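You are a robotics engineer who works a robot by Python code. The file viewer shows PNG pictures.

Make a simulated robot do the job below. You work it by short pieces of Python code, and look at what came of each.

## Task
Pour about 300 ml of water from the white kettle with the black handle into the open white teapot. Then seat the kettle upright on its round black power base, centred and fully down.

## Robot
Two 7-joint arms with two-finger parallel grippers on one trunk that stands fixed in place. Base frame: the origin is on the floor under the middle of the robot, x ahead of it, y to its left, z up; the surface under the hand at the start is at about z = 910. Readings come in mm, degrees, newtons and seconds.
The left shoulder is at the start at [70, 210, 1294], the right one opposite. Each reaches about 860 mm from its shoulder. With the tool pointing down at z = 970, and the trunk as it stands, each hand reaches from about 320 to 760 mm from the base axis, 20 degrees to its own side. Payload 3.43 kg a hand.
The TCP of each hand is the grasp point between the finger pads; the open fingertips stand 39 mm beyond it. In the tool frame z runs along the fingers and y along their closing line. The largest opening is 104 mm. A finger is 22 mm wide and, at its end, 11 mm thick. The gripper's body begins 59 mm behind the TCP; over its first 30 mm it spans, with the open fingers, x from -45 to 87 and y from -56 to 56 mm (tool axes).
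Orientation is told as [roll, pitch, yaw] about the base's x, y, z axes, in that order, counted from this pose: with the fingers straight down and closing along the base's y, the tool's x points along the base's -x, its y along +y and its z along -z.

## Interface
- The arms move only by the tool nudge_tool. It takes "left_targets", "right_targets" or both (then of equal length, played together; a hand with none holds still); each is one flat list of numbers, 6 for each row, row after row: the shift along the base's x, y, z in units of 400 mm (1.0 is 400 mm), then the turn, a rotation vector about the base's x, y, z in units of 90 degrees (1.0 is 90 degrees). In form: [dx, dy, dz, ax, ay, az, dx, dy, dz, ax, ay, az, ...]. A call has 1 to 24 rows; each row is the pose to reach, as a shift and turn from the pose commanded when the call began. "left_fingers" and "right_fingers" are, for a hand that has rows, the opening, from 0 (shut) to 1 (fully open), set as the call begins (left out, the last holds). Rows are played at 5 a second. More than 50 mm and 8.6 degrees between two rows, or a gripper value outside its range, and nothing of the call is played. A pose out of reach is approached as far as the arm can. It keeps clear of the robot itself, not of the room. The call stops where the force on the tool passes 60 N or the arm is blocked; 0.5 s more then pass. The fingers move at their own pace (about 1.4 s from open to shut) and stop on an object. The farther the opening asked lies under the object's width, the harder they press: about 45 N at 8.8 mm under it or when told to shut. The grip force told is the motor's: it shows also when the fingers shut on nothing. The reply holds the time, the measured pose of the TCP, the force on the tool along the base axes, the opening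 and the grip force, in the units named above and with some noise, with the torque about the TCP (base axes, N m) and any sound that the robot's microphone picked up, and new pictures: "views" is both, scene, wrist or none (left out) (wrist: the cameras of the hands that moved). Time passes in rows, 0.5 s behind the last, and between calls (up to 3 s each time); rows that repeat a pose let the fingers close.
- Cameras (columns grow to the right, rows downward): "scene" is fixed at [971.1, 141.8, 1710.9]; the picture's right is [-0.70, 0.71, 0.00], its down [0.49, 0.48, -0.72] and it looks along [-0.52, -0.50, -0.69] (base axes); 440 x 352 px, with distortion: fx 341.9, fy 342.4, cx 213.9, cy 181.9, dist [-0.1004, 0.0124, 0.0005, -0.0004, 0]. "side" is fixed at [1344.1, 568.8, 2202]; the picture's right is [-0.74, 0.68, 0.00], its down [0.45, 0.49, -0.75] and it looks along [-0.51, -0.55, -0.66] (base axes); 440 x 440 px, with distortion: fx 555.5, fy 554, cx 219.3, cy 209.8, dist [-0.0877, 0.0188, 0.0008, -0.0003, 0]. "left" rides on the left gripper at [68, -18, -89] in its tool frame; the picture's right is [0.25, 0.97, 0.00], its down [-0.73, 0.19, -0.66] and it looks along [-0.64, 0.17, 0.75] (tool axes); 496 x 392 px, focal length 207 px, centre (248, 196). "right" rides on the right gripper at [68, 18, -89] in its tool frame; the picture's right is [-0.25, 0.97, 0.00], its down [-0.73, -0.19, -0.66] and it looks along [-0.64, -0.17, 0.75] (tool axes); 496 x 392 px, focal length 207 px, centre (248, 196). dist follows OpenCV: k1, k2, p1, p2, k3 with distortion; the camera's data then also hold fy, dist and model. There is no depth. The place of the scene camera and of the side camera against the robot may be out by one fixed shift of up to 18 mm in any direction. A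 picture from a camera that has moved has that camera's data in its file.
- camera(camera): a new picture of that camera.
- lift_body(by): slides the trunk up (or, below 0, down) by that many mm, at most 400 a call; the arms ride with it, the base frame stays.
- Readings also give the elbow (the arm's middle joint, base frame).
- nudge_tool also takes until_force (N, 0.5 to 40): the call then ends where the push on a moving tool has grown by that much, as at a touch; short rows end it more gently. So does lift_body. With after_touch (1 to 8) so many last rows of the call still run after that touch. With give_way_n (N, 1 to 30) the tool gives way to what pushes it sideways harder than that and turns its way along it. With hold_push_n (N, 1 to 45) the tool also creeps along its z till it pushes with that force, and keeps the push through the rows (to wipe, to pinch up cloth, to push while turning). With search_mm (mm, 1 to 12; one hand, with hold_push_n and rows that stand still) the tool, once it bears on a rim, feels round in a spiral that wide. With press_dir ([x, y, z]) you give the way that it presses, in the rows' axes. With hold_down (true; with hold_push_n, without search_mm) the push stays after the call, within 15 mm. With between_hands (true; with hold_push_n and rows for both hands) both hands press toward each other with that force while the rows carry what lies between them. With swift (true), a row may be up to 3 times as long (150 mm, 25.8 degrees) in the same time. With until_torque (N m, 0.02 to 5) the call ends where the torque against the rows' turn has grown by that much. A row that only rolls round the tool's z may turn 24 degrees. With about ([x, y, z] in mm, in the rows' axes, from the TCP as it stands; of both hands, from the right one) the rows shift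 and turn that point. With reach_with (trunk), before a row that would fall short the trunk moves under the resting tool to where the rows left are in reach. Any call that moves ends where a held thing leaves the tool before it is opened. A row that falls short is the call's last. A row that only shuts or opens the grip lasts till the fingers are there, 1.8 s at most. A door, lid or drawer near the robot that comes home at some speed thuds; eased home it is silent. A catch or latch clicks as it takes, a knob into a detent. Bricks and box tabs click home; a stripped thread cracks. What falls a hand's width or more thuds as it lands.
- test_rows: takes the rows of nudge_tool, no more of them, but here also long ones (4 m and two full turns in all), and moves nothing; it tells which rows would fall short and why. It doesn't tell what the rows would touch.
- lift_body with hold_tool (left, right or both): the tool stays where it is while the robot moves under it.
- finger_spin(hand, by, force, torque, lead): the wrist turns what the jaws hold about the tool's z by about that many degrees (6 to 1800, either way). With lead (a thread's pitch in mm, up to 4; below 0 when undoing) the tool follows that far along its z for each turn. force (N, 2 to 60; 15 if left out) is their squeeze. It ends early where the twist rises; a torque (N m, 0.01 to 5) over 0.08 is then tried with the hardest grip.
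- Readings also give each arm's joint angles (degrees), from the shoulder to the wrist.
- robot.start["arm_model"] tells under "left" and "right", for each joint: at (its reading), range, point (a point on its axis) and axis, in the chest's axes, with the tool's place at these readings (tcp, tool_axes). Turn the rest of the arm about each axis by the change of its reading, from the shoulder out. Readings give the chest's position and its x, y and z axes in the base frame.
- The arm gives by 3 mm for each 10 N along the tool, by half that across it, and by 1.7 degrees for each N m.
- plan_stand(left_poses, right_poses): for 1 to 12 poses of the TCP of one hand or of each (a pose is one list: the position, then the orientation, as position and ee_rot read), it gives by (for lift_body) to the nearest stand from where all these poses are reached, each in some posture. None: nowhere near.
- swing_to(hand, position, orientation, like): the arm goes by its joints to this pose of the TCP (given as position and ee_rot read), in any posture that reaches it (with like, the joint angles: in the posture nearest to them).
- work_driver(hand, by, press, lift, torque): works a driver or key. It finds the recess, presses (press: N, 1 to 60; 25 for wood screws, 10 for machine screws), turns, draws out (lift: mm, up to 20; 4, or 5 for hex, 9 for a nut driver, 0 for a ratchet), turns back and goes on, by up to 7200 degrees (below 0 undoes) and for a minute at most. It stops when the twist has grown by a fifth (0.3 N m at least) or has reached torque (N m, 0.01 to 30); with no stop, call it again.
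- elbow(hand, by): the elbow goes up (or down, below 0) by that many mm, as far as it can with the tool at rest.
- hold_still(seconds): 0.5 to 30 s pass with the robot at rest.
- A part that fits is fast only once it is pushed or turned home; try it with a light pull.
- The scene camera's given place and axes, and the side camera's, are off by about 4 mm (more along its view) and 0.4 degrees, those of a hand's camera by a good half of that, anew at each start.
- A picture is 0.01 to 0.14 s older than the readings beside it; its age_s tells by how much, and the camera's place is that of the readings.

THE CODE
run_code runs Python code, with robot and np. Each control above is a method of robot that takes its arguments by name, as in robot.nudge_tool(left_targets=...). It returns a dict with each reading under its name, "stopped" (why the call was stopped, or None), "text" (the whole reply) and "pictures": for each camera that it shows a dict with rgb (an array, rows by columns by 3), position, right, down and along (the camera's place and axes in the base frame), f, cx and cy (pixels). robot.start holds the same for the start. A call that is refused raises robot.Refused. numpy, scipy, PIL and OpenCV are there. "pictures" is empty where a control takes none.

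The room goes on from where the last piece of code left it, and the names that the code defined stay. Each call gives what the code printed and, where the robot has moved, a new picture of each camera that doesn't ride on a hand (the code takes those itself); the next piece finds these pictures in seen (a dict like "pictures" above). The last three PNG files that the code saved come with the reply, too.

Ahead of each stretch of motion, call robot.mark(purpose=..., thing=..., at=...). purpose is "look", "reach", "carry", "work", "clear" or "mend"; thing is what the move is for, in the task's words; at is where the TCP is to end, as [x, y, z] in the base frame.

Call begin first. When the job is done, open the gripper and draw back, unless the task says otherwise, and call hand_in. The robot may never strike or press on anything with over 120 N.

Request:
begin()

```text
The code runs in /workdir/runs/start0.
time: 0.0
left_position: [441.7, -63.8, 1346.0]
left_ee_rot: [0.1, 0.1, 0.0]
left_ft_force: [-0.9, 0.1, 0.7]
left_wrist_torque: [-0.01, -0.01, 0.0]
left_finger_gap: 104.1
left_gripper_force: 0.0
left_joint angles: [159.2, -10.7, -137.2, 85.1, -20.8, 71.2, -156.3]
left_elbow: [212.4, 122.4, 1609.9]
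right_position: [409.3, -424.0, 1270.5]
right_ee_rot: [0.1, 0.1, 0.0]
right_ft_force: [0.8, -0.1, 0.5]
right_wrist_torque: [-0.04, -0.01, -0.01]
right_finger_gap: 104.1
right_gripper_force: 0.1
right_joint angles: [-13.1, 138.2, 16.2, 103.5, -73.3, 44.1, 123.3]
right_elbow: [160.9, -440.7, 1546.4]
trunk travel left (down, up): [-789.0, 151.0]
chest position: [3.0, -3.1, 1294.4]
chest axes: [[1.0, 0.0002, -0.003], [-0.0002, 1.0, 0.0021], [0.003, -0.0021, 1.0]]
at 0 s; pictures: scene, side
```

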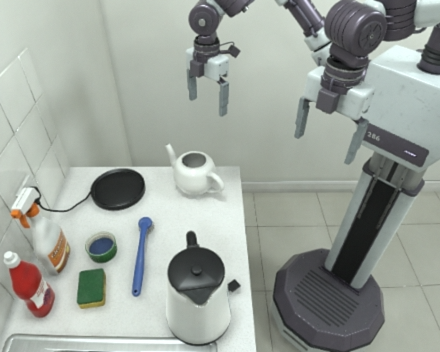

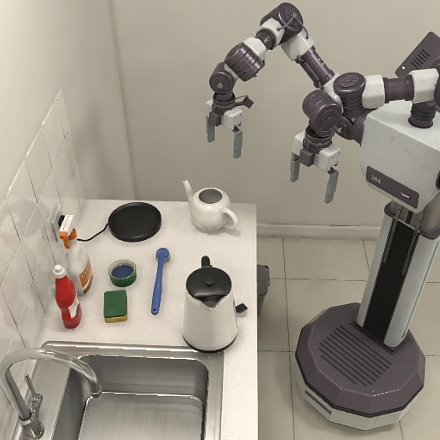

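```python
from PIL import Image
import cv2, json
print(robot.start.keys())
print(robot.start['arm_model'])
P={}
for c in ['scene','side','left','right']:
    r=robot.camera(camera=c)
    P[c]=r['pictures'][c]
    print(c,{k:v for k,v in P[c].items() if k!='rgb'})
def save(p,name,box=None,s=3):
    im=Image.fromarray(np.asarray(p['rgb']).astype(np.uint8))
    if box: im=im.crop(box)
    im=im.resize((im.width*s,im.height*s),Image.BICUBIC); im.save(name)
save(P['scene'],'a.png',(0,120,280,352),4)
save(P['left'],'b.png',None,2)
save(P['right'],'c.png',None,2)
```

```text
dict_keys(['stopped', 'text', 'time', 'left_position', 'left_ee_rot', 'left_ft_force', 'left_wrist_torque', 'left_finger_gap', 'left_gripper_force', 'left_joint angles', 'left_elbow', 'right_position', 'right_ee_rot', 'right_ft_force', 'right_wrist_torque', 'right_finger_gap', 'right_gripper_force', 'right_joint angles', 'right_elbow', 'trunk travel left (down, up)', 'chest position', 'chest axes', 'pictures', 'arm_model'])
{'left': {'at': [159.22, -10.71, -137.24, 85.12, -20.78, 71.24, -156.32], 'range': [[-66.0, 170.0], [-23.0, 147.0], [-147.0, 147.0], [2.0, 144.0], [-84.0, 84.0], [-115.0, 115.0], [-172.0, 172.0]], 'point': [[66.2, 141.5, 0.1], [66.2, 212.2, 0.0], [103.0, 192.6, 98.0], [208.5, 126.7, 315.4], [366.7, -29.1, 278.2], [432.5, -58.0, 254.2], [432.8, -58.1, 199.2]], 'axis': [[0.0, -1.0, 0.0021], [-0.936, 0.0007, 0.352], [-0.3459, 0.1839, -0.9201], [0.6836, 0.7211, -0.1128], [-0.29, 0.1264, -0.9486], [0.4015, 0.9159, -0.0006], [-0.0048, 0.0028, 1.0]], 'slides': [False, False, False, False, False, False, False], 'tcp': [433.5, -58.5, 54.7], 'tool_axes': [[-1.0, -0.0001, -0.0048], [-0.0001, 1.0, -0.0028], [0.0048, -0.0028, -1.0]]}, 'right': {'at': [-13.14, 138.23, 16.24, 103.47, -73.28, 44.14, 123.28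], 'range': [[-66.0, 170.0], [-23.0, 147.0], [-147.0, 147.0], [2.0, 144.0], [-84.0, 84.0], [-115.0, 115.0], [-172.0, 172.0]], 'point': [[66.2, -136.1, 0.7], [66.2, -206.8, 0.9], [84.0, -277.6, 78.5], [155.2, -436.5, 258.4], [370.4, -374.8, 234.4], [399.7, -419.1, 180.3], [399.9, -419.3, 125.3]], 'axis': [[0.0, -1.0, 0.0021], [-0.9745, 0.0005, 0.2244], [0.1674, -0.6646, 0.7282], [-0.129, 0.7175, 0.6845], [0.3904, -0.5978, 0.7002], [0.8359, 0.5488, 0.0025], [0.0049, -0.003, -1.0]], 'slides': [False, False, False, False, False, False, False], 'tcp': [400.6, -419.7, -19.2], 'tool_axes': [[-1.0, -0.0001, -0.0049], [-0.0001, 1.0, -0.003], [0.0049, -0.003, -1.0]]}}
scene {'position': array([ 971.1,  141.8, 1710.9]), 'right': array([-0.6991,  0.715 ,  0.    ]), 'down': array([ 0.4946,  0.4836, -0.7221]), 'along': array([-0.5163, -0.5048, -0.6917]), 'f': 341.9, 'cx': 213.9, 'cy': 181.9, 'fy': 342.4, 'dist': array([-0.1004,  0.0124,  0.0005, -0.0004,  0.    ]), 'model': 'radial', 'age_s': 0.065}
side {'position': array([1344.1,  568.8, 2202. ]), 'right': array([-0.7367,  0.6763,  0.    ]), 'down': array([ 0.4492,  0.4893, -0.7476]), 'along': array([-0.5056, -0.5507, -0.6642]), 'f': 555.5, 'cx': 219.3, 'cy': 209.8, 'fy': 554.0, 'dist': array([-0.0877,  0.0188,  0.0008, -0.0003,  0.    ]), 'model': 'radial', 'age_s': 0.063}
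left {'position': array([ 372.8,  -81.7, 1434.7]), 'right': array([-2.531e-01,  9.674e-01,  7.000e-04]), 'down': array([0.7305, 0.1907, 0.6556]), 'along': array([ 0.6342,  0.1664, -0.7551]), 'f': 207.2, 'cx': 248.0, 'cy': 196.0, 'age_s': 0.039}
right {'position': array([ 338.7, -408.2, 1360.5]), 'right': array([0.2533, 0.9674, 0.0011]), 'down': array([ 0.7302, -0.192 ,  0.6557]), 'along': array([ 0.6346, -0.1652, -0.755 ]), 'f': 207.2, 'cx': 248.0, 'cy': 196.0, 'age_s': 0.027}
at 0 s; pictures: a.png, b.png, c.png
```

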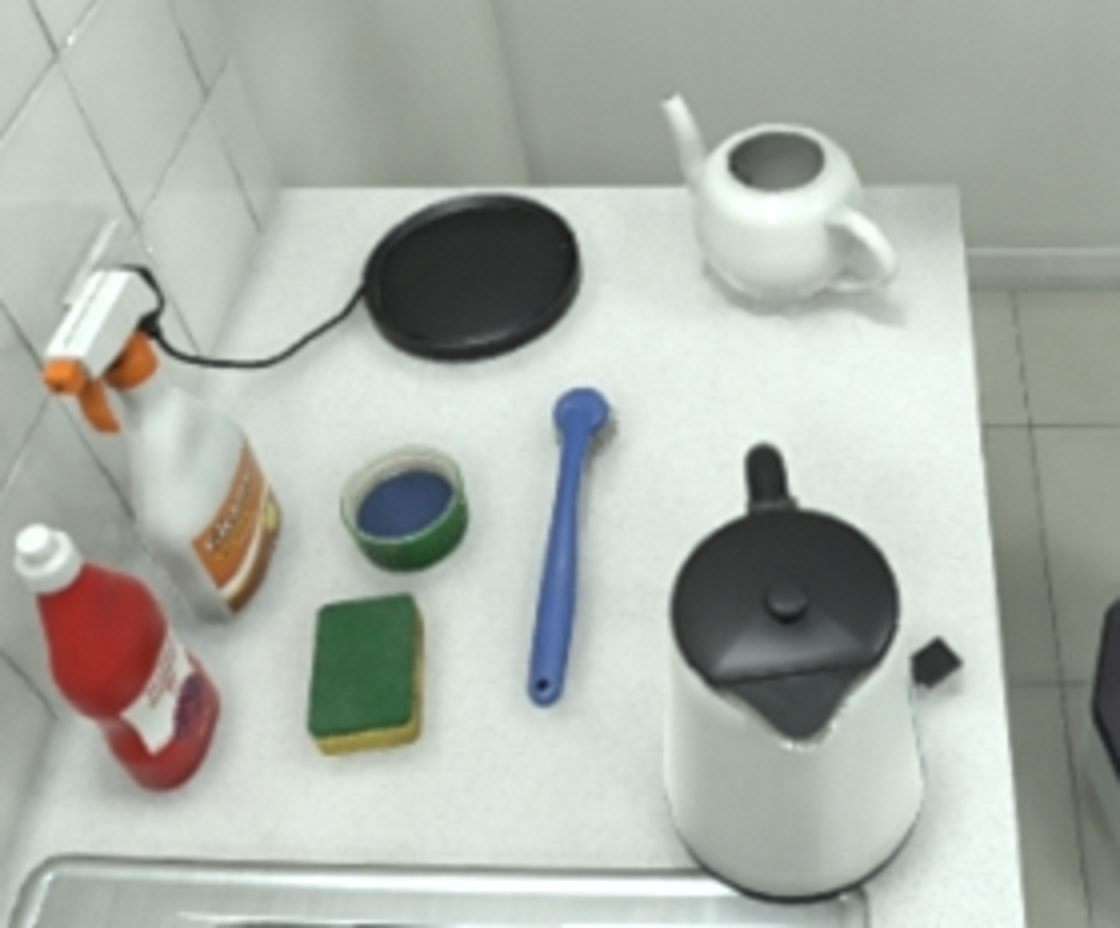

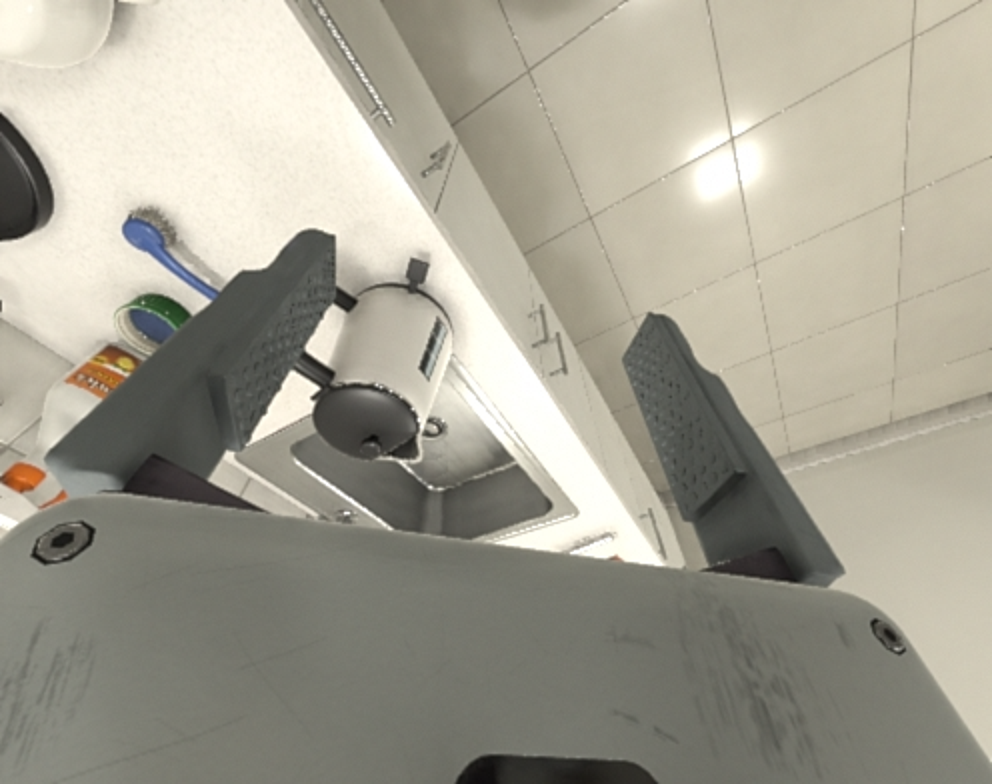

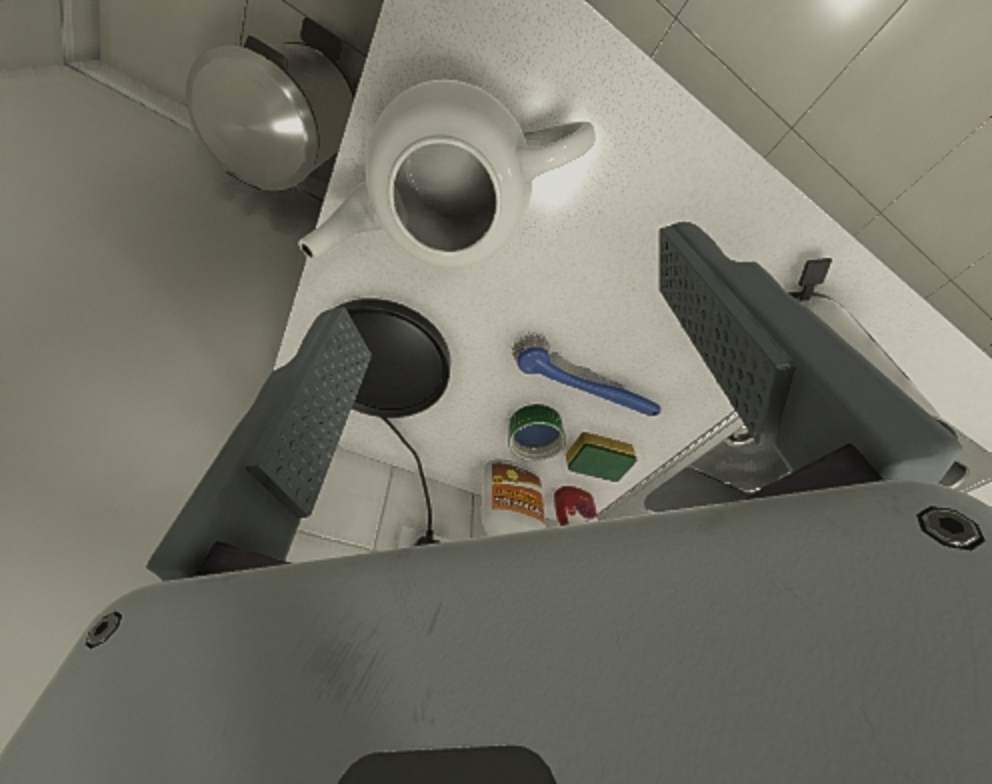

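```python
from PIL import ImageDraw
def K(p):
    return np.array([[p['f'],0,p['cx']],[0,p.get('fy',p['f']),p['cy']],[0,0,1.]])
def Rm(p):
    R=np.array([p['right'],p['down'],p['along']],float)
    U,S,V=np.linalg.svd(R); return U@V
def ray(p,u,v):
    d=np.array(p.get('dist',np.zeros(5)),float)
    n=cv2.undistortPoints(np.array([[[u,v]]],float),K(p),d)[0,0]
    r=Rm(p).T@np.array([n[0],n[1],1]); return np.array(p['position'],float), r/np.linalg.norm(r)
def proj(p,X):
    X=np.atleast_2d(np.array(X,float)); c=(X-np.array(p['position']))@Rm(p).T
    d=np.array(p.get('dist',np.zeros(5)),float)
    return cv2.projectPoints(c,np.zeros(3),np.zeros(3),K(p),d)[0][:,0]
def onz(p,u,v,z):
    o,r=ray(p,u,v); return o+r*(z-o[2])/r[2]
def tri(obs):
    A=np.zeros((3,3));b=np.zeros(3)
    for p,u,v in obs:
        o,r=ray(p,u,v); M=np.eye(3)-np.outer(r,r); A+=M;b+=M@o
    X=np.linalg.solve(A,b)
    return X,[np.round(proj(p,X)[0]-[u,v],1) for p,u,v in obs]
def zoom(p,name,box,s,step=10,pts=None,lines=None,gain=1.0,gamma=1.0):
    a=np.asarray(p['rgb']).astype(float)
    a=np.clip(255*(a/255)**gamma*gain,0,255)
    im=Image.fromarray(a.astype(np.uint8)).crop(box)
    im=im.resize((im.width*s,im.height*s),Image.BICUBIC)
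    d=ImageDraw.Draw(im)
    f=lambda u,v:((u-box[0]+.5)*s,(v-box[1]+.5)*s)
    for u in range((box[0]//step+1)*step,box[2],step):
        x=f(u,0)[0]; d.line([(x,0),(x,8)],fill='red'); d.text((x+1,8),str(u),fill='red')
    for v in range((box[1]//step+1)*step,box[3],step):
        y=f(0,v)[1]; d.line([(0,y),(8,y)],fill='red'); d.text((10,y-5),str(v),fill='red')
    for u in range((box[0]//step+1)*step,box[2],step):
        for v in range((box[1]//step+1)*step,box[3],step):
            x,y=f(u,v); d.ellipse([x-1,y-1,x+1,y+1],fill='cyan')
    if pts is not None:
        for u,v in proj(p,pts):
            x,y=f(u,v); d.ellipse([x-2,y-2,x+2,y+2],fill='magenta')
    for L in (lines or []):
        d.line([f(u,v) for u,v in proj(p,L)],fill='lime')
    if name: im.save(name)
    return im
def avgcam(c,n=6):
    ps=[robot.camera(camera=c)['pictures'][c] for i in range(n)]
    p=dict(ps[-1]); p['rgb']=np.mean([q['rgb'] for q in ps],0)
    for k in ['position','right','down','along']: p[k]=np.mean([q[k] for q in ps],0)
    return p
P={c:avgcam(c) for c in ['scene','side','left','right']}
zoom(P['scene'],'a.png',(150,220,260,352),8,gamma=.7)
zoom(P['side'],'b.png',(165,245,275,365),8,gamma=.7)
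zoom(P['left'],'c.png',(130,115,250,245),8,gamma=.8)
```

```text
at 0 s; pictures: a.png, b.png, c.png
```

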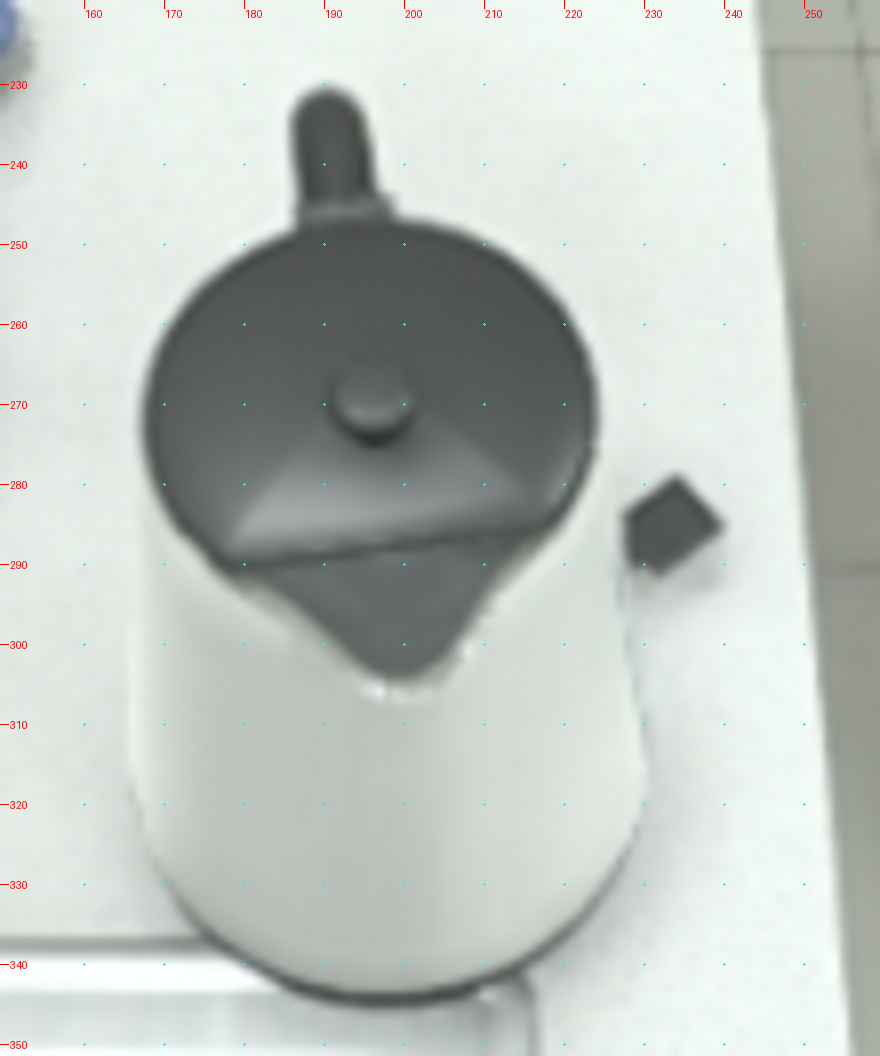

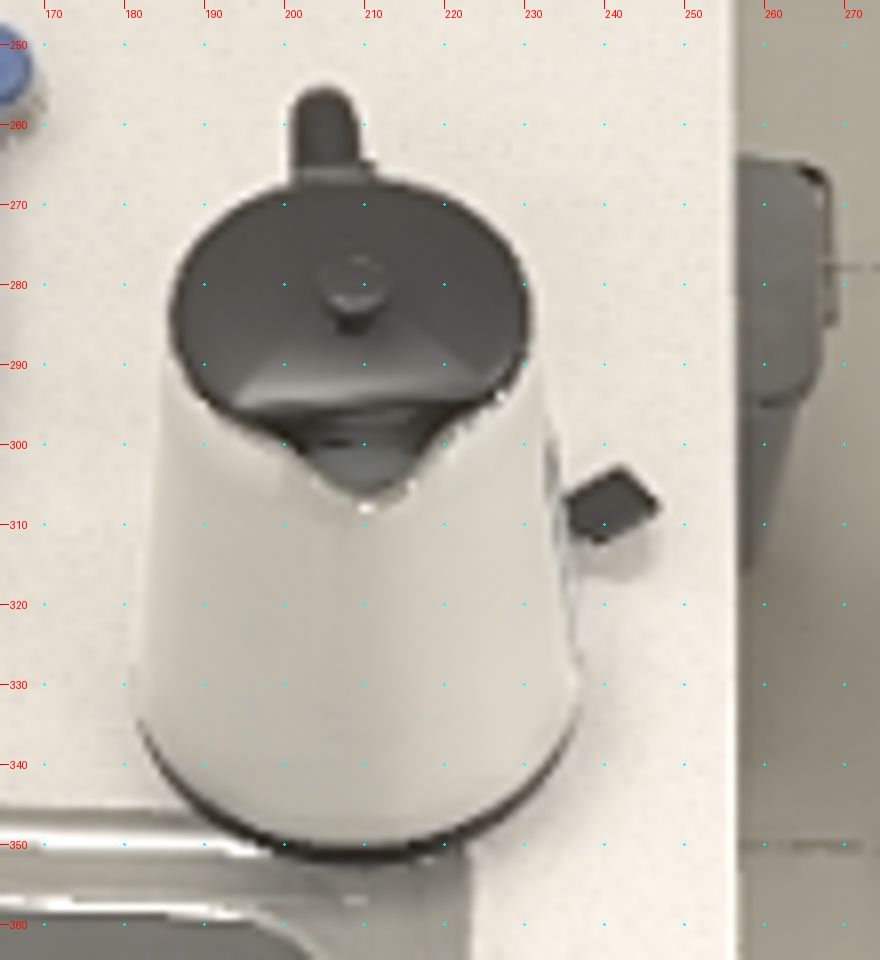

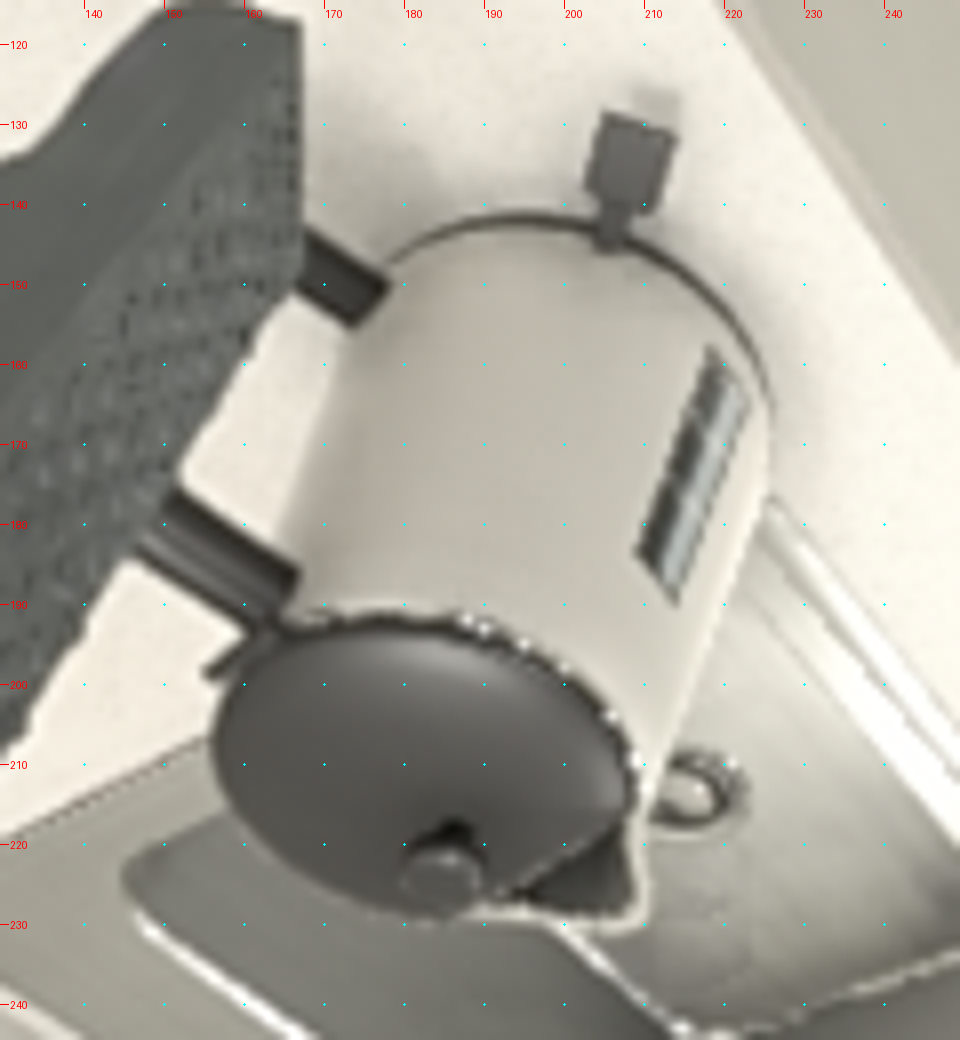

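```python
zoom(P['scene'],'a.png',(80,135,250,240),6,gamma=.8)
zoom(P['side'],'b.png',(95,170,265,270),6,gamma=.8)
zoom(P['right'],'c.png',(140,30,340,250),5,gamma=.8)
sc,sd,L,Rr=P['scene'],P['side'],P['left'],P['right']
print('knob',tri([(sc,196.2,268.5),(sd,208.7,280),(L,184.5,224.3)]))
print('spout',tri([(sc,199.5,306),(sd,210.7,307.7),(L,209,230)]))
print('lever1',tri([(sc,234,279),(sd,242,302.5),(L,205,128.5)]))
print('lever2',tri([(sc,240,285),(sd,247,307.7),(L,214,131.3)]))
```

```text
knob (array([ 737.25783498, -131.25858059, 1138.04523352]), [array([ 1.2, -0.4]), array([0.1, 1.1]), array([-1.6,  0.6])])
spout (array([ 777.66984946,  -78.86264978, 1110.81651983]), [array([2.2, 0.5]), array([0.2, 0.9]), array([-2.3,  0.7])])
lever1 (array([ 607.25354259, -136.2658342 ,  933.93688121]), [array([ 1.6, -0.3]), array([0.1, 1.1]), array([-2. ,  0.5])])
lever2 (array([ 609.20861428, -113.67810113,  933.18911232]), [array([ 1.8, -0.2]), array([0.1, 1. ]), array([-2.1,  0.5])])
at 0 s; pictures: a.png, b.png, c.png
```

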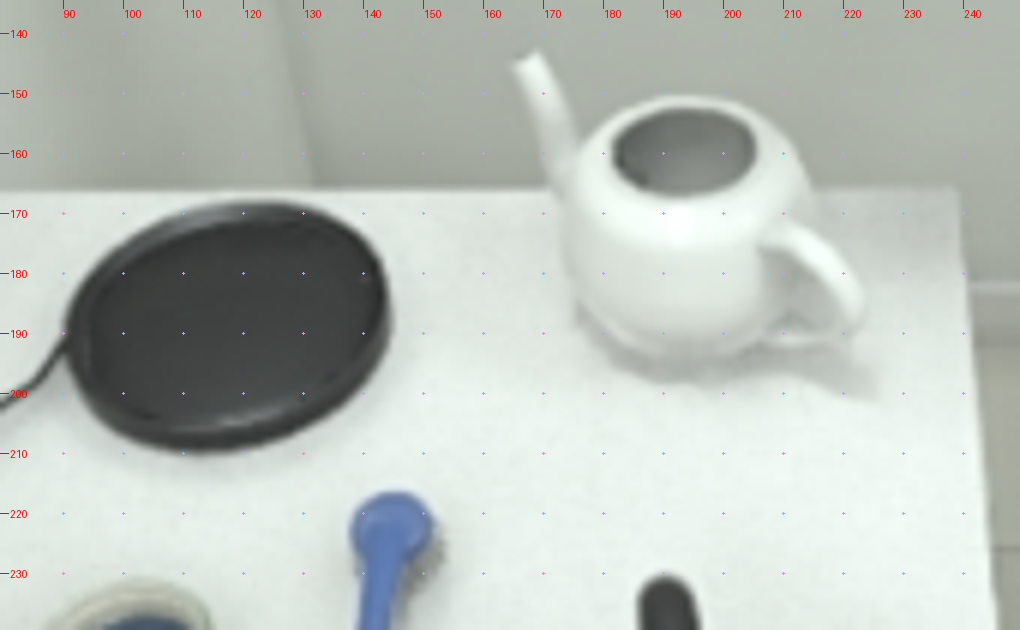

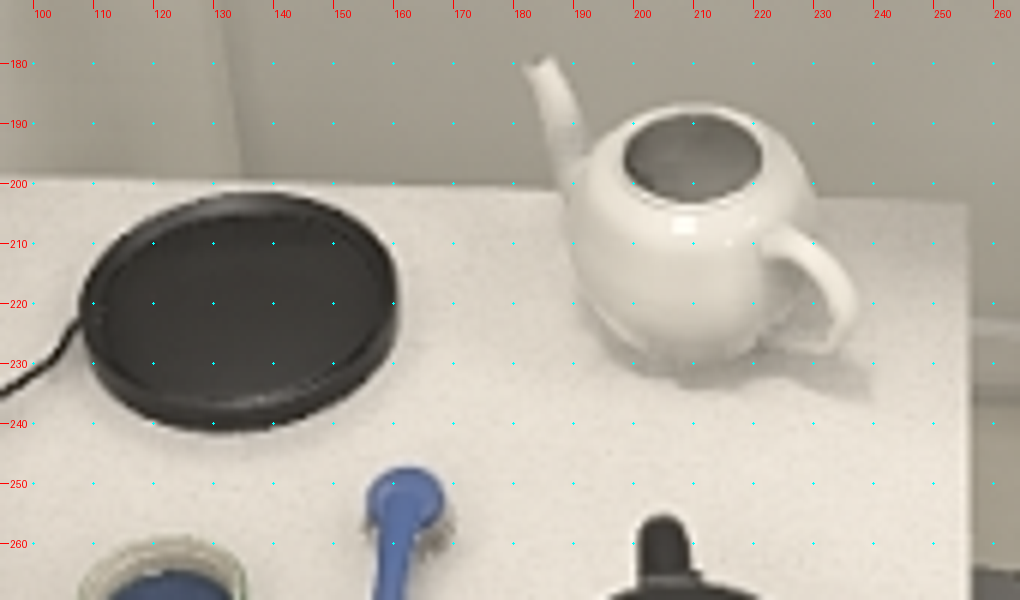

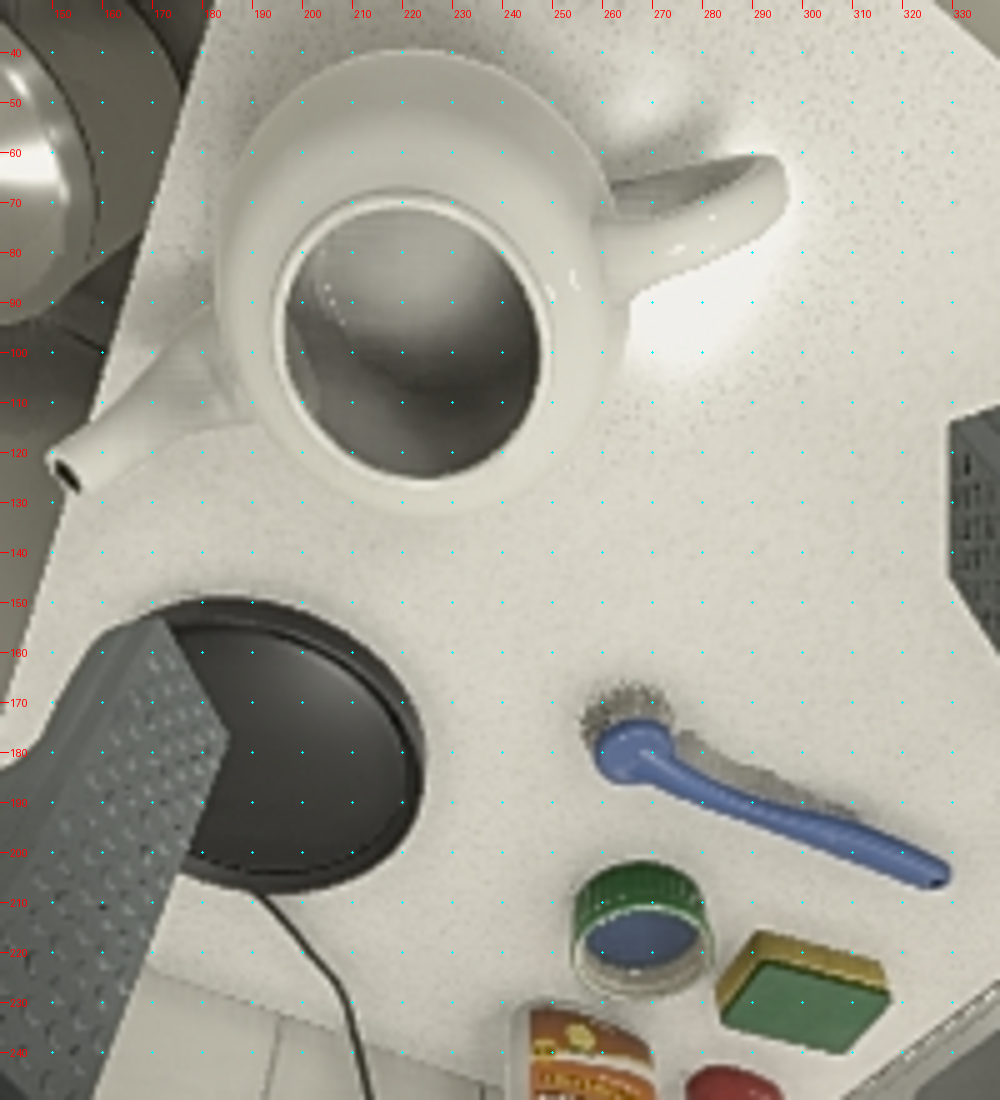

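```python
def cat(ims,name):
    W=sum(i.width for i in ims);H=max(i.height for i in ims)
    o=Image.new('RGB',(W,H));x=0
    for i in ims:o.paste(i,(x,0));x+=i.width
    o.save(name)
cat([zoom(sc,None,(70,225,160,315),7),zoom(sd,None,(90,245,180,335),7)],'a.png')
cat([zoom(Rr,None,(380,115,490,240),6),zoom(L,None,(0,40,120,190),6)],'b.png')
def tips(pos):
    return [np.array(pos)+[0,s*57.5,-39] for s in (-1,1)]
T=tips(robot.start['left_position'])+tips(robot.start['right_position'])
cat([zoom(sc,None,(175,60,385,180),4,pts=T),zoom(sd,None,(195,105,345,215),5,pts=T)],'c.png')
```

```text
at 0 s; pictures: a.png, b.png, c.png
```

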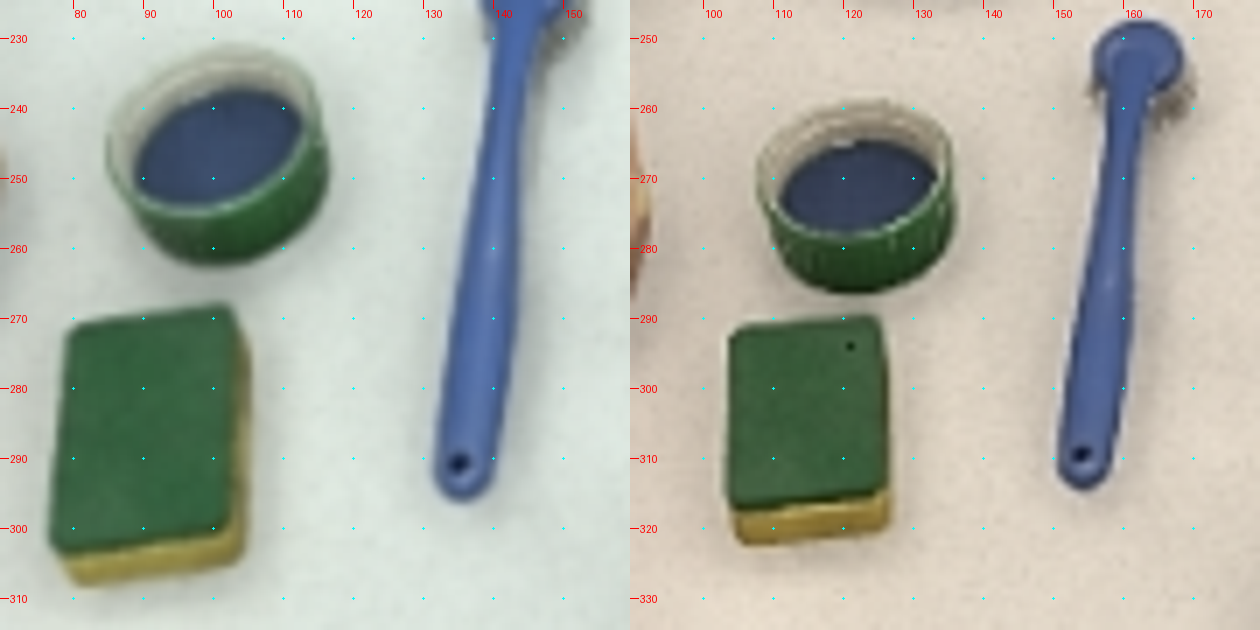

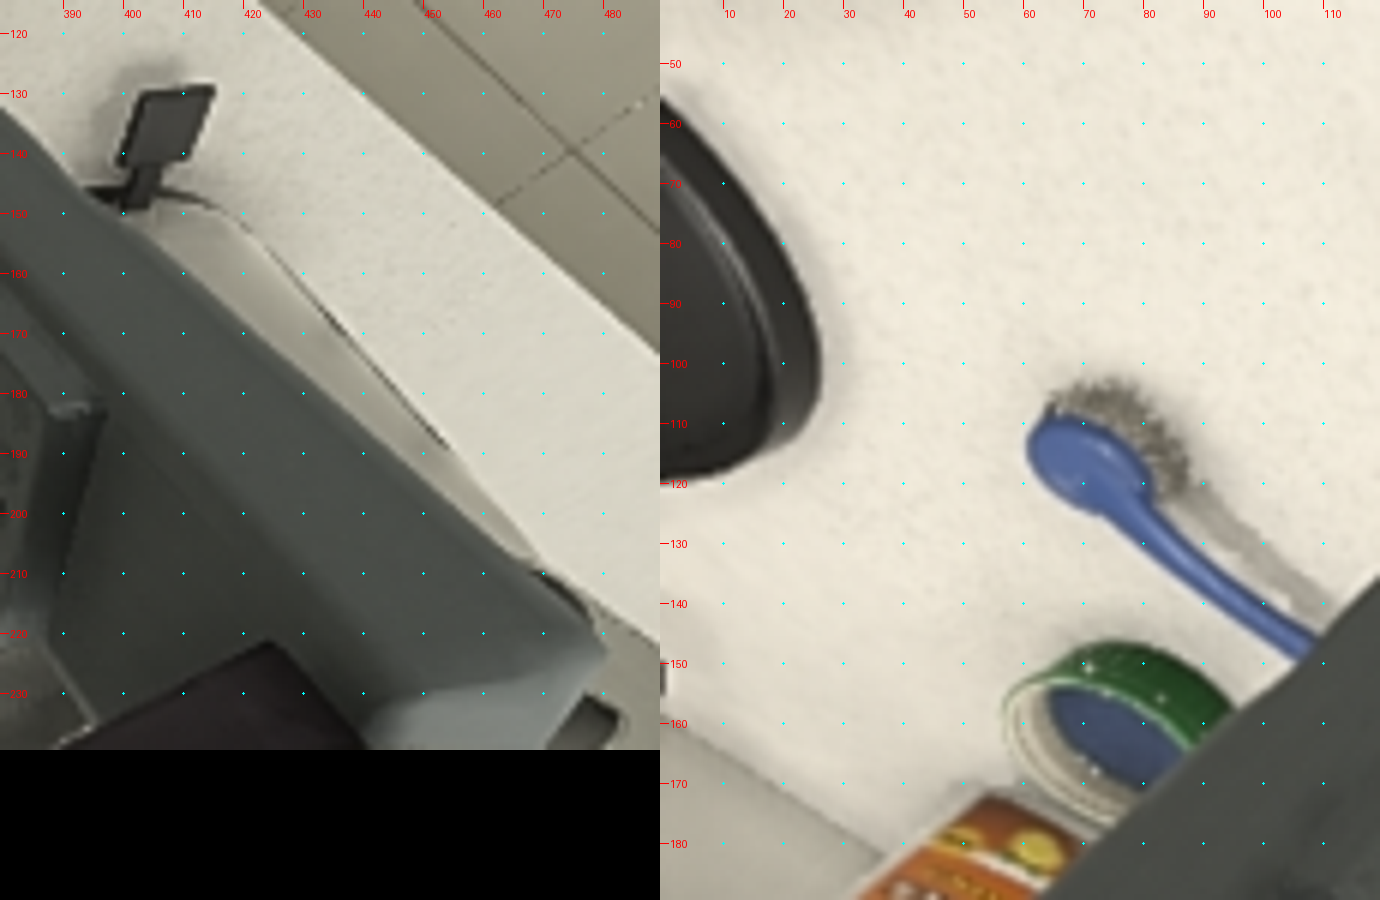

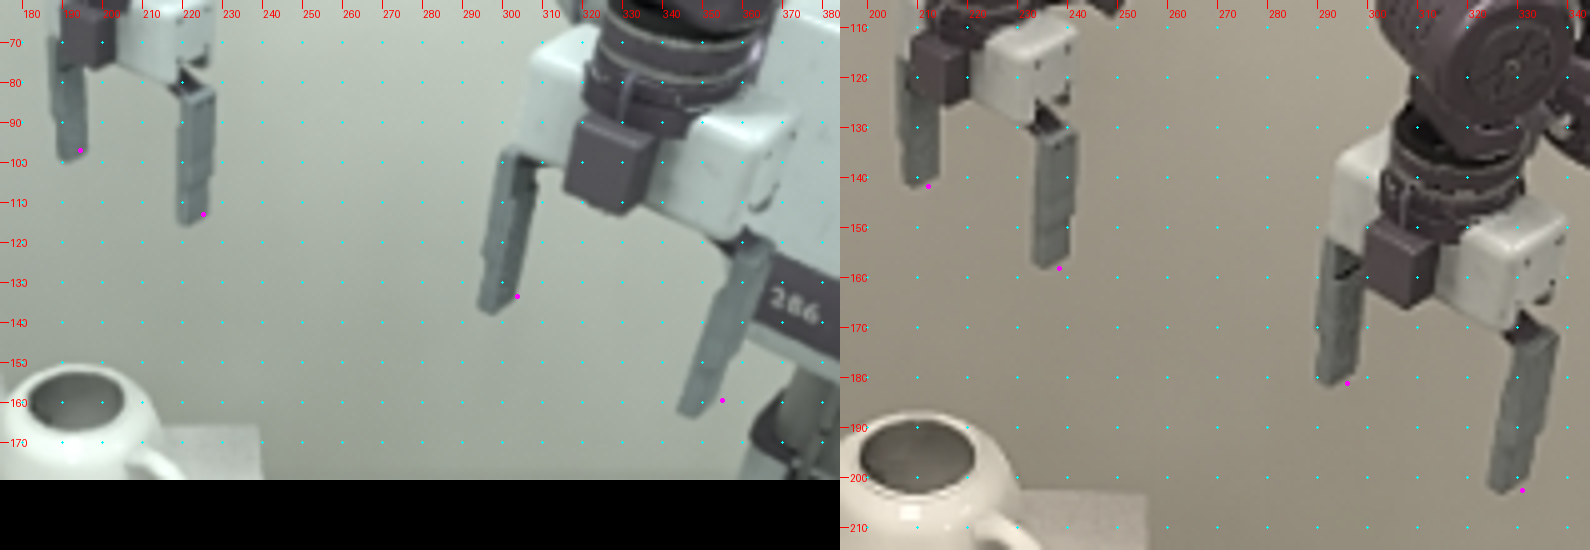

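```python
from scipy.optimize import least_squares
from scipy.spatial.transform import Rotation as Ro
feats={
'knob':{'scene':(196.2,268.5),'side':(208.7,280),'left':(184.5,224.3)},
'spout':{'scene':(199.5,306),'side':(210.7,307.7),'left':(209,230)},
'l1':{'scene':(234,279),'side':(242,302.5),'left':(205,128.7),'right':(403.5,130)},
'l2':{'scene':(240,285),'side':(247,307.7),'left':(214,131.5),'right':(415.3,129)},
'tsp':{'scene':(167.3,144),'side':(184.3,179.5),'right':(152.5,124.3)},
'tc':{'scene':(193.7,159.5),'side':(210,195.6),'right':(222.5,99.3)},
'bh':{'scene':(135.2,290.7),'side':(154,309.3),'right':(326.5,206)},
'bhead':{'scene':(144.8,222),'side':(162.3,252.5),'right':(266.3,180.5),'left':(70.5,117)},
'cup':{'scene':(100,243),'side':(121.3,268.3),'right':(268.3,220)},
's1':{'scene':(102.7,267.5),'side':(125,289.3),'right':(291.3,221.5)},
's2':{'scene':(79,271),'side':(103.5,291.5),'right':(283.3,233.8)},
's3':{'scene':(76.3,304),'side':(103,317.5),'right':(308,240.5)},
's4':{'scene':(102.3,300),'side':(126,314.8),'right':(318,228.3)},
}
known=[(T[0],{'scene':(298.7,135),'side':(293.3,179.8)}),(T[1],{'scene':(348.5,160.5),'side':(328,200.5)}),(T[2],{'scene':(192.5,97.7),'side':(210.5,140)}),(T[3],{'scene':(222.3,113.7),'side':(236.3,156.3)})]
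cams=['scene','side','left','right']
def adj(p,dp,dr):
    q=dict(p);q['position']=np.array(p['position'])+dp;R=Ro.from_rotvec(np.radians(dr))
    for k in ['right','down','along']: q[k]=R.apply(np.array(p[k]))
    return q
X0=np.array([tri([(P[c],*uv) for c,uv in f.items()])[0] for f in feats.values()])
def getc(x):
    return {c:adj(P[c],x[3+6*i:6+6*i]+(x[:3] if i<2 else 0),x[6+6*i:9+6*i]) for i,c in enumerate(cams)}
def res(x):
    C=getc(x);r=list(x[:3]/10)
    for i in range(4):
        r+=list(x[3+6*i:6+6*i]/(4 if i<2 else 1.5))+list(x[6+6*i:9+6*i]/(.3 if i<2 else .17))
    X=x[27:].reshape(-1,3)
    for Xi,f in zip(X,feats.values()):
        for c,uv in f.items(): r+=list((proj(C[c],Xi)[0]-uv)/.5)
    for Xi,f in known:
        for c,uv in f.items(): r+=list((proj(C[c],Xi)[0]-uv)/.9)
    return np.array(r)
s=least_squares(res,np.r_[np.zeros(27),X0.ravel()])
np.set_printoptions(precision=2,suppress=True,linewidth=150)
print(s.cost,s.x[:3]);print(s.x[3:27].reshape(4,6))
for k,X in zip(feats,s.x[27:].reshape(-1,3)):print(k,X)
C=getc(s.x); BA=s.x.copy()
def fix(p,c):
    i=cams.index(c); return adj(p,BA[3+6*i:6+6*i]+BA[:3],BA[6+6*i:9+6*i])
```

```text
9.21405868423372 [0.73 9.52 7.55]
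[[-0.28  1.94  2.57  0.1  -0.02  0.07]
 [ 0.4  -0.42 -1.36  0.07 -0.19 -0.08]
 [-0.21  0.33 -0.54  0.05  0.06  0.03]
 [ 0.96 -0.35 -0.77 -0.01  0.   -0.04]]
knob [ 735.51 -126.75 1135.46]
spout [ 776.6   -74.14 1107.64]
l1 [ 605.18 -130.98  929.73]
l2 [ 607.75 -107.84  930.34]
tsp [ 430.42 -595.45 1022.26]
tc [ 423.23 -470.88 1022.62]
bh [ 805.05 -292.06  920.18]
bhead [ 654.49 -442.75  938.27]
cup [ 793.17 -465.88  946.25]
s1 [ 829.29 -400.26  934.84]
s2 [ 881.54 -434.    936.47]
s3 [ 936.05 -357.29  935.13]
s4 [ 882.34 -321.94  933.9 ]
at 0 s; pictures: none, as the robot has not moved
```

```python
from scipy.ndimage import map_coordinates, gaussian_filter
def circ(c,r,a=None):
    if a is None:a=np.arange(0,361,6)
    a=np.radians(a);return np.c_[c[0]+r*np.cos(a),c[1]+r*np.sin(a),np.full(len(a),c[2])]
def edges(p,c,r,angs,sign,w=3,thr=8):
    g=np.asarray(p['rgb']).astype(float).mean(2);out=[]
    for a in angs:
        u=proj(p,circ(c,r,np.array([a-1,a,a+1.])));t=u[2]-u[0];t/=np.linalg.norm(t);n=np.array([t[1],-t[0]])
        if n@(proj(p,circ(c,r+2,np.array([a])))[0]-u[1])<0:n=-n
        ss=np.arange(-w,w+.01,.1);pp=u[1]+ss[:,None]*n
        v=map_coordinates(g,[pp[:,1],pp[:,0]],order=3);d=np.gradient(v,.1)*sign
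        i=d.argmax()
        if d[i]>thr and 0<i<len(ss)-1:out.append(pp[i])
    return np.array(out)
def fitc(obs,x0,z=None):
    def f(x):
        r=[]
        for p,E in obs:
            for u,v in E:
                X=onz(p,u,v,x[2] if z is None else z);r.append(np.hypot(*(X[:2]-x[:2]))-x[3])
        return np.array(r)
    s=least_squares(f,x0,loss='soft_l1',f_scale=.7);return s.x,np.std(s.fun)
sc,sd,L,Rr=[C[c] for c in cams]
A=np.arange(0,360,10.)
c=[423,-471,1022]
obs=[(p,edges(p,c,37,A,1)) for p in (sc,sd,Rr)]
tp=fitc(obs,c+[37]);print('teapot',tp,[len(o[1]) for o in obs])
for z in (910,920,930):
    print(z,[onz(sc,*uv,z) for uv in [(90.5,190),(144.5,185),(122,168),(114,210)]])
    print(z,[onz(sc,*uv,z) for uv in [(166,318),(230,318),(197,345.5)]],onz(L,195,141,z),onz(L,226,165,z))
```

```text
teapot (array([ 424.22, -471.31, 1022.75,   38.43]), np.float64(0.8950372409370779)) [36, 36, 36]
910 [array([ 688.71, -707.16,  910.  ]), array([ 544.52, -594.86,  910.  ]), array([ 548.42, -723.54,  910.  ]), array([ 682.59, -573.46,  910.  ])]
910 [array([ 793.84, -184.14,  910.  ]), array([683.59, -72.52, 910.  ]), array([786.59, -81.72, 910.  ])] [ 656.77 -155.    910.  ] [710.82 -59.16 910.  ]
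920 [array([ 692.19, -696.55,  920.  ]), array([ 549.78, -585.64,  920.  ]), array([ 553.64, -712.73,  920.  ]), array([ 686.16, -564.5 ,  920.  ])]
920 [array([ 796.03, -179.98,  920.  ]), array([687.14, -69.74, 920.  ]), array([788.87, -78.83, 920.  ])] [ 651.35 -153.59  920.  ] [704.37 -59.59 920.  ]
930 [array([ 695.68, -685.94,  930.  ]), array([ 555.05, -576.42,  930.  ]), array([ 558.86, -701.92,  930.  ]), array([ 689.72, -555.54,  930.  ])]
930 [array([ 798.22, -175.82,  930.  ]), array([690.69, -66.95, 930.  ]), array([791.15, -75.93, 930.  ])] [ 645.93 -152.19  930.  ] [697.91 -60.01 930.  ]
at 0 s; pictures: none, as the robot has not moved
```

```python
def az(p,c): 
    d=np.array(p['position'])-c; return np.degrees(np.arctan2(d[1],d[0]))
cb=np.array([620,-640,930.])
for it in range(2):
    top=[(p,edges(p,cb,91,az(p,cb)+180+np.arange(-70,71,7.),1)) for p in (sc,sd)]
    top.append((Rr,edges(Rr,cb,91,np.arange(-45,40,7.),1)))
    cb0=np.array([cb[0],cb[1],910])
    bot=[(p,edges(p,cb0,91,az(p,cb)+np.arange(-70,71,7.),1)) for p in (sc,sd)]
    bot.append((Rr,edges(Rr,cb0,91,np.arange(70,175,7.),1)))
    bot.append((L,edges(L,cb0,91,np.arange(50,120,7.),1)))
    def f(x):
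        r=[]
        for S,z in ((top,x[2]),(bot,x[4])):
            for p,E in S:
                for u,v in E:
                    X=onz(p,u,v,z);r.append(np.hypot(*(X[:2]-x[:2]))-x[3])
        return np.array(r)
    s=least_squares(f,[*cb,91,910],loss='soft_l1',f_scale=.7);print('base',s.x,s.fun.std());cb=s.x[:3]
base=s.x
ck=np.array([736,-127,910.])
obs=[(p,edges(p,ck,80,az(p,ck)+np.arange(-50,51,7.),1)) for p in (sc,sd,L)]
print('foot',fitc(obs,[*ck,80]),fitc(obs,[*ck,80],z=910))
ln=[circ(base,base[3]),circ([*base[:2],base[4]],base[3]),circ(base,82)]
cat([zoom(sc,None,(85,160,155,220),9,gamma=.5),zoom(sd,None,(100,190,170,250),9,gamma=.5)],'a.png')
zoom(Rr,'b.png',(160,140,235,215),12,gamma=.6,lines=ln)
```

```text
base [ 621.62 -638.73  930.18   89.09  908.21] 0.7248089239279653
base [ 621.59 -638.97  929.81   89.23  908.22] 0.7739287446604664
foot (array([ 739.16, -134.88,  911.54,   84.76]), np.float64(3.137815838069572)) (array([ 739.21, -134.82,  910.07,   84.09]), np.float64(3.1397859918506783))
at 0 s; pictures: a.png, b.png
```

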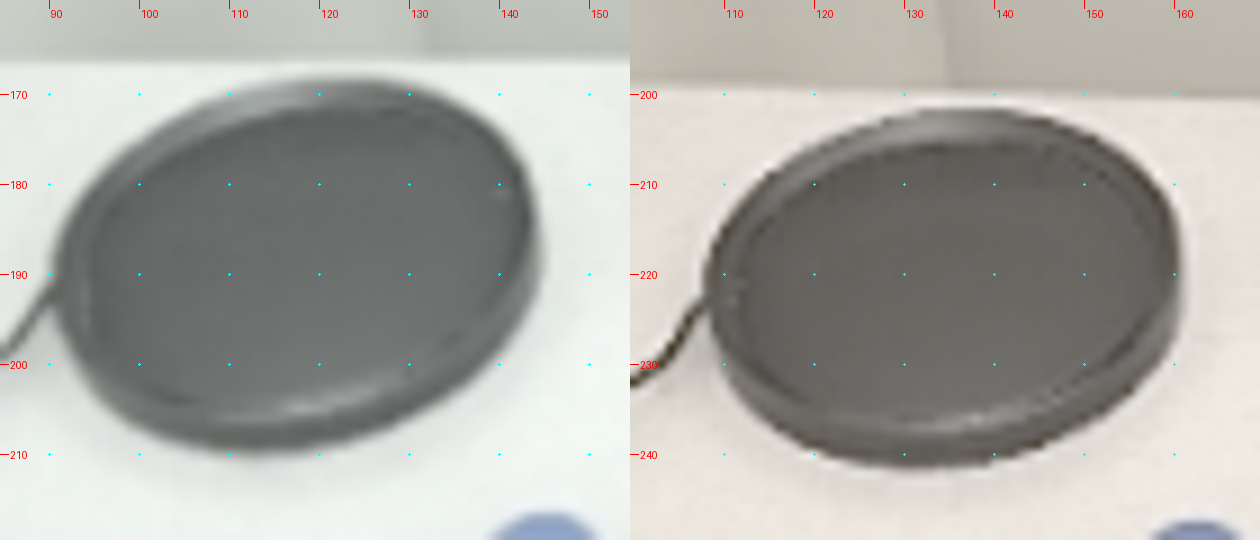

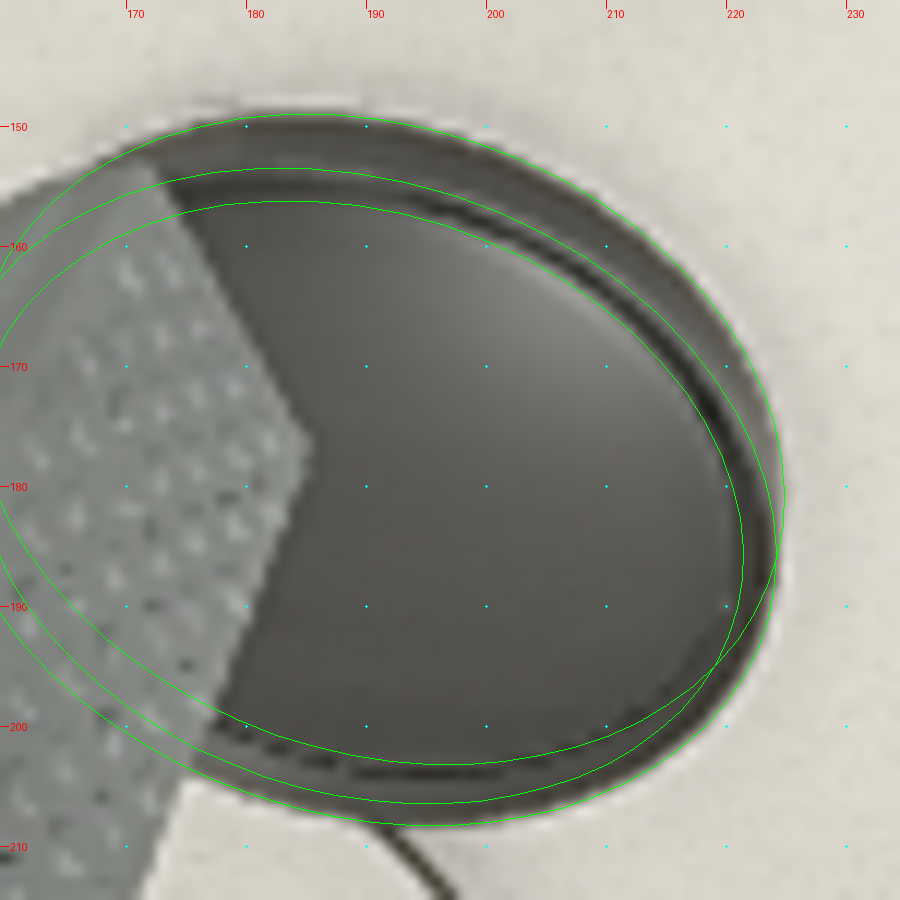

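```python
ck=np.array([735.5,-126.7,909.])
obs=[(p,edges(p,ck,77,az(p,ck)+np.arange(-50,51,5.),1,w=1.5)) for p in (sc,sd,L)]
print('foot',fitc(obs,[*ck,80]),fitc(obs,[*ck,80],z=910),[len(o[1]) for o in obs])
ct=np.array([735.5,-126.7,1110.])
obs=[(p,edges(p,ct,58,np.r_[130:210:7.,255:345:7],1,w=2.5)) for p in (sc,sd)]+[(L,edges(L,ct,58,np.r_[260:340:7.],1,w=2.5))]
print('lid',fitc(obs,[*ct,58]),fitc(obs,[*ct,58],z=1110))
def onplane(p,u,v,c,n):
    o,r=ray(p,u,v);return o+r*((c-o)@n)/(r@n)
for z in (1060,1075,1090,1100):
    print(z,[ (lambda X:(round(np.hypot(*X[:2]),1),round(np.degrees(np.arctan2(X[1],X[0]))%360,1)))(onz(p,*uv,z)-ck) for p,uv in [(sc,(190.2,230.3)),(sd,(204.7,255.2)),(sc,(186.2,238)),(sc,(195.8,238)),(sd,(200.7,261)),(sd,(209.5,261))]])
a=np.radians(52);e=np.array([np.cos(a),np.sin(a),0]);n=np.array([-e[1],e[0],0])
for uv in [(175.7,152.7),(167,146.7),(164,190),(149,179.5),(146,183.5),(151.5,175),(209,230),(184.5,224.3)]:
    X=onplane(L,*uv,ck,n);print(uv,(X-ck)@e,X[2])
def kmodel(c,e):
    z=np.array([0,0,1.])
    return [circ(c,77),circ(c+200*z,59),np.array([c-60*e+178*z,c-125*e+178*z,c-125*e+40*z,c-70*e+40*z]),np.array([c,c+226*z])]
ln=kmodel(ck,e)
cat([zoom(sc,None,(150,220,260,352),6,gamma=.7,lines=ln),zoom(sd,None,(165,245,275,365),6,gamma=.7,lines=ln)],'a.png')
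cat([zoom(L,None,(110,100,250,245),5,gamma=.7,lines=ln),zoom(Rr,None,(310,100,490,260),5,gamma=.7,lines=ln)],'b.png')
```

```text
foot (array([ 737.23, -125.81,  906.25,   76.16]), np.float64(1.7991267098727906)) (array([ 737.28, -126.11,  909.  ,   77.85]), np.float64(1.8619381101655978)) [14, 15, 12]
lid (array([ 729.3 , -135.26, 1109.56,   58.74]), np.float64(0.4050848589328018)) (array([ 729.37, -135.01, 1110.  ,   58.6 ]), np.float64(0.4524909163333233))
1060 [(np.float64(155.0), np.float64(232.7)), (np.float64(159.5), np.float64(232.6)), (np.float64(133.7), np.float64(237.7)), (np.float64(130.4), np.float64(227.9)), (np.float64(138.7), np.float64(237.9)), (np.float64(136.3), np.float64(227.7))]
1075 [(np.float64(143.1), np.float64(232.9)), (np.float64(145.3), np.float64(232.9)), (np.float64(122.4), np.float64(238.3)), (np.float64(119.1), np.float64(227.7)), (np.float64(124.9), np.float64(238.8)), (np.float64(122.4), np.float64(227.5))]
1090 [(np.float64(131.3), np.float64(233.1)), (np.float64(131.0), np.float64(233.3)), (np.float64(111.2), np.float64(238.9)), (np.float64(107.9), np.float64(227.6)), (np.float64(111.1), np.float64(239.9)), (np.float64(108.4), np.float64(227.3))]
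1100 [(np.float64(123.5), np.float64(233.2)), (np.float64(121.6), np.float64(233.6)), (np.float64(103.7), np.float64(239.4)), (np.float64(100.4), np.float64(227.4)), (np.float64(101.9), np.float64(240.7)), (np.float64(99.1), np.float64(227.2))]
(175.7, 152.7) -87.24976827685565 948.9287711710616
(167, 146.7) -113.11880538692154 955.2520608319277
(164, 190) -72.55341903432439 1089.1148405729784
(149, 179.5) -109.43349713087103 1090.9870881344855
(146, 183.5) -110.3707623834541 1105.4014751399848
(151.5, 175) -109.8017015393979 1075.4691855134286
(209, 230) 68.1489701778149 1106.4671905594446
(184.5, 224.3) -0.9101282208992503 1136.305783560756
at 0 s; pictures: a.png, b.png
```

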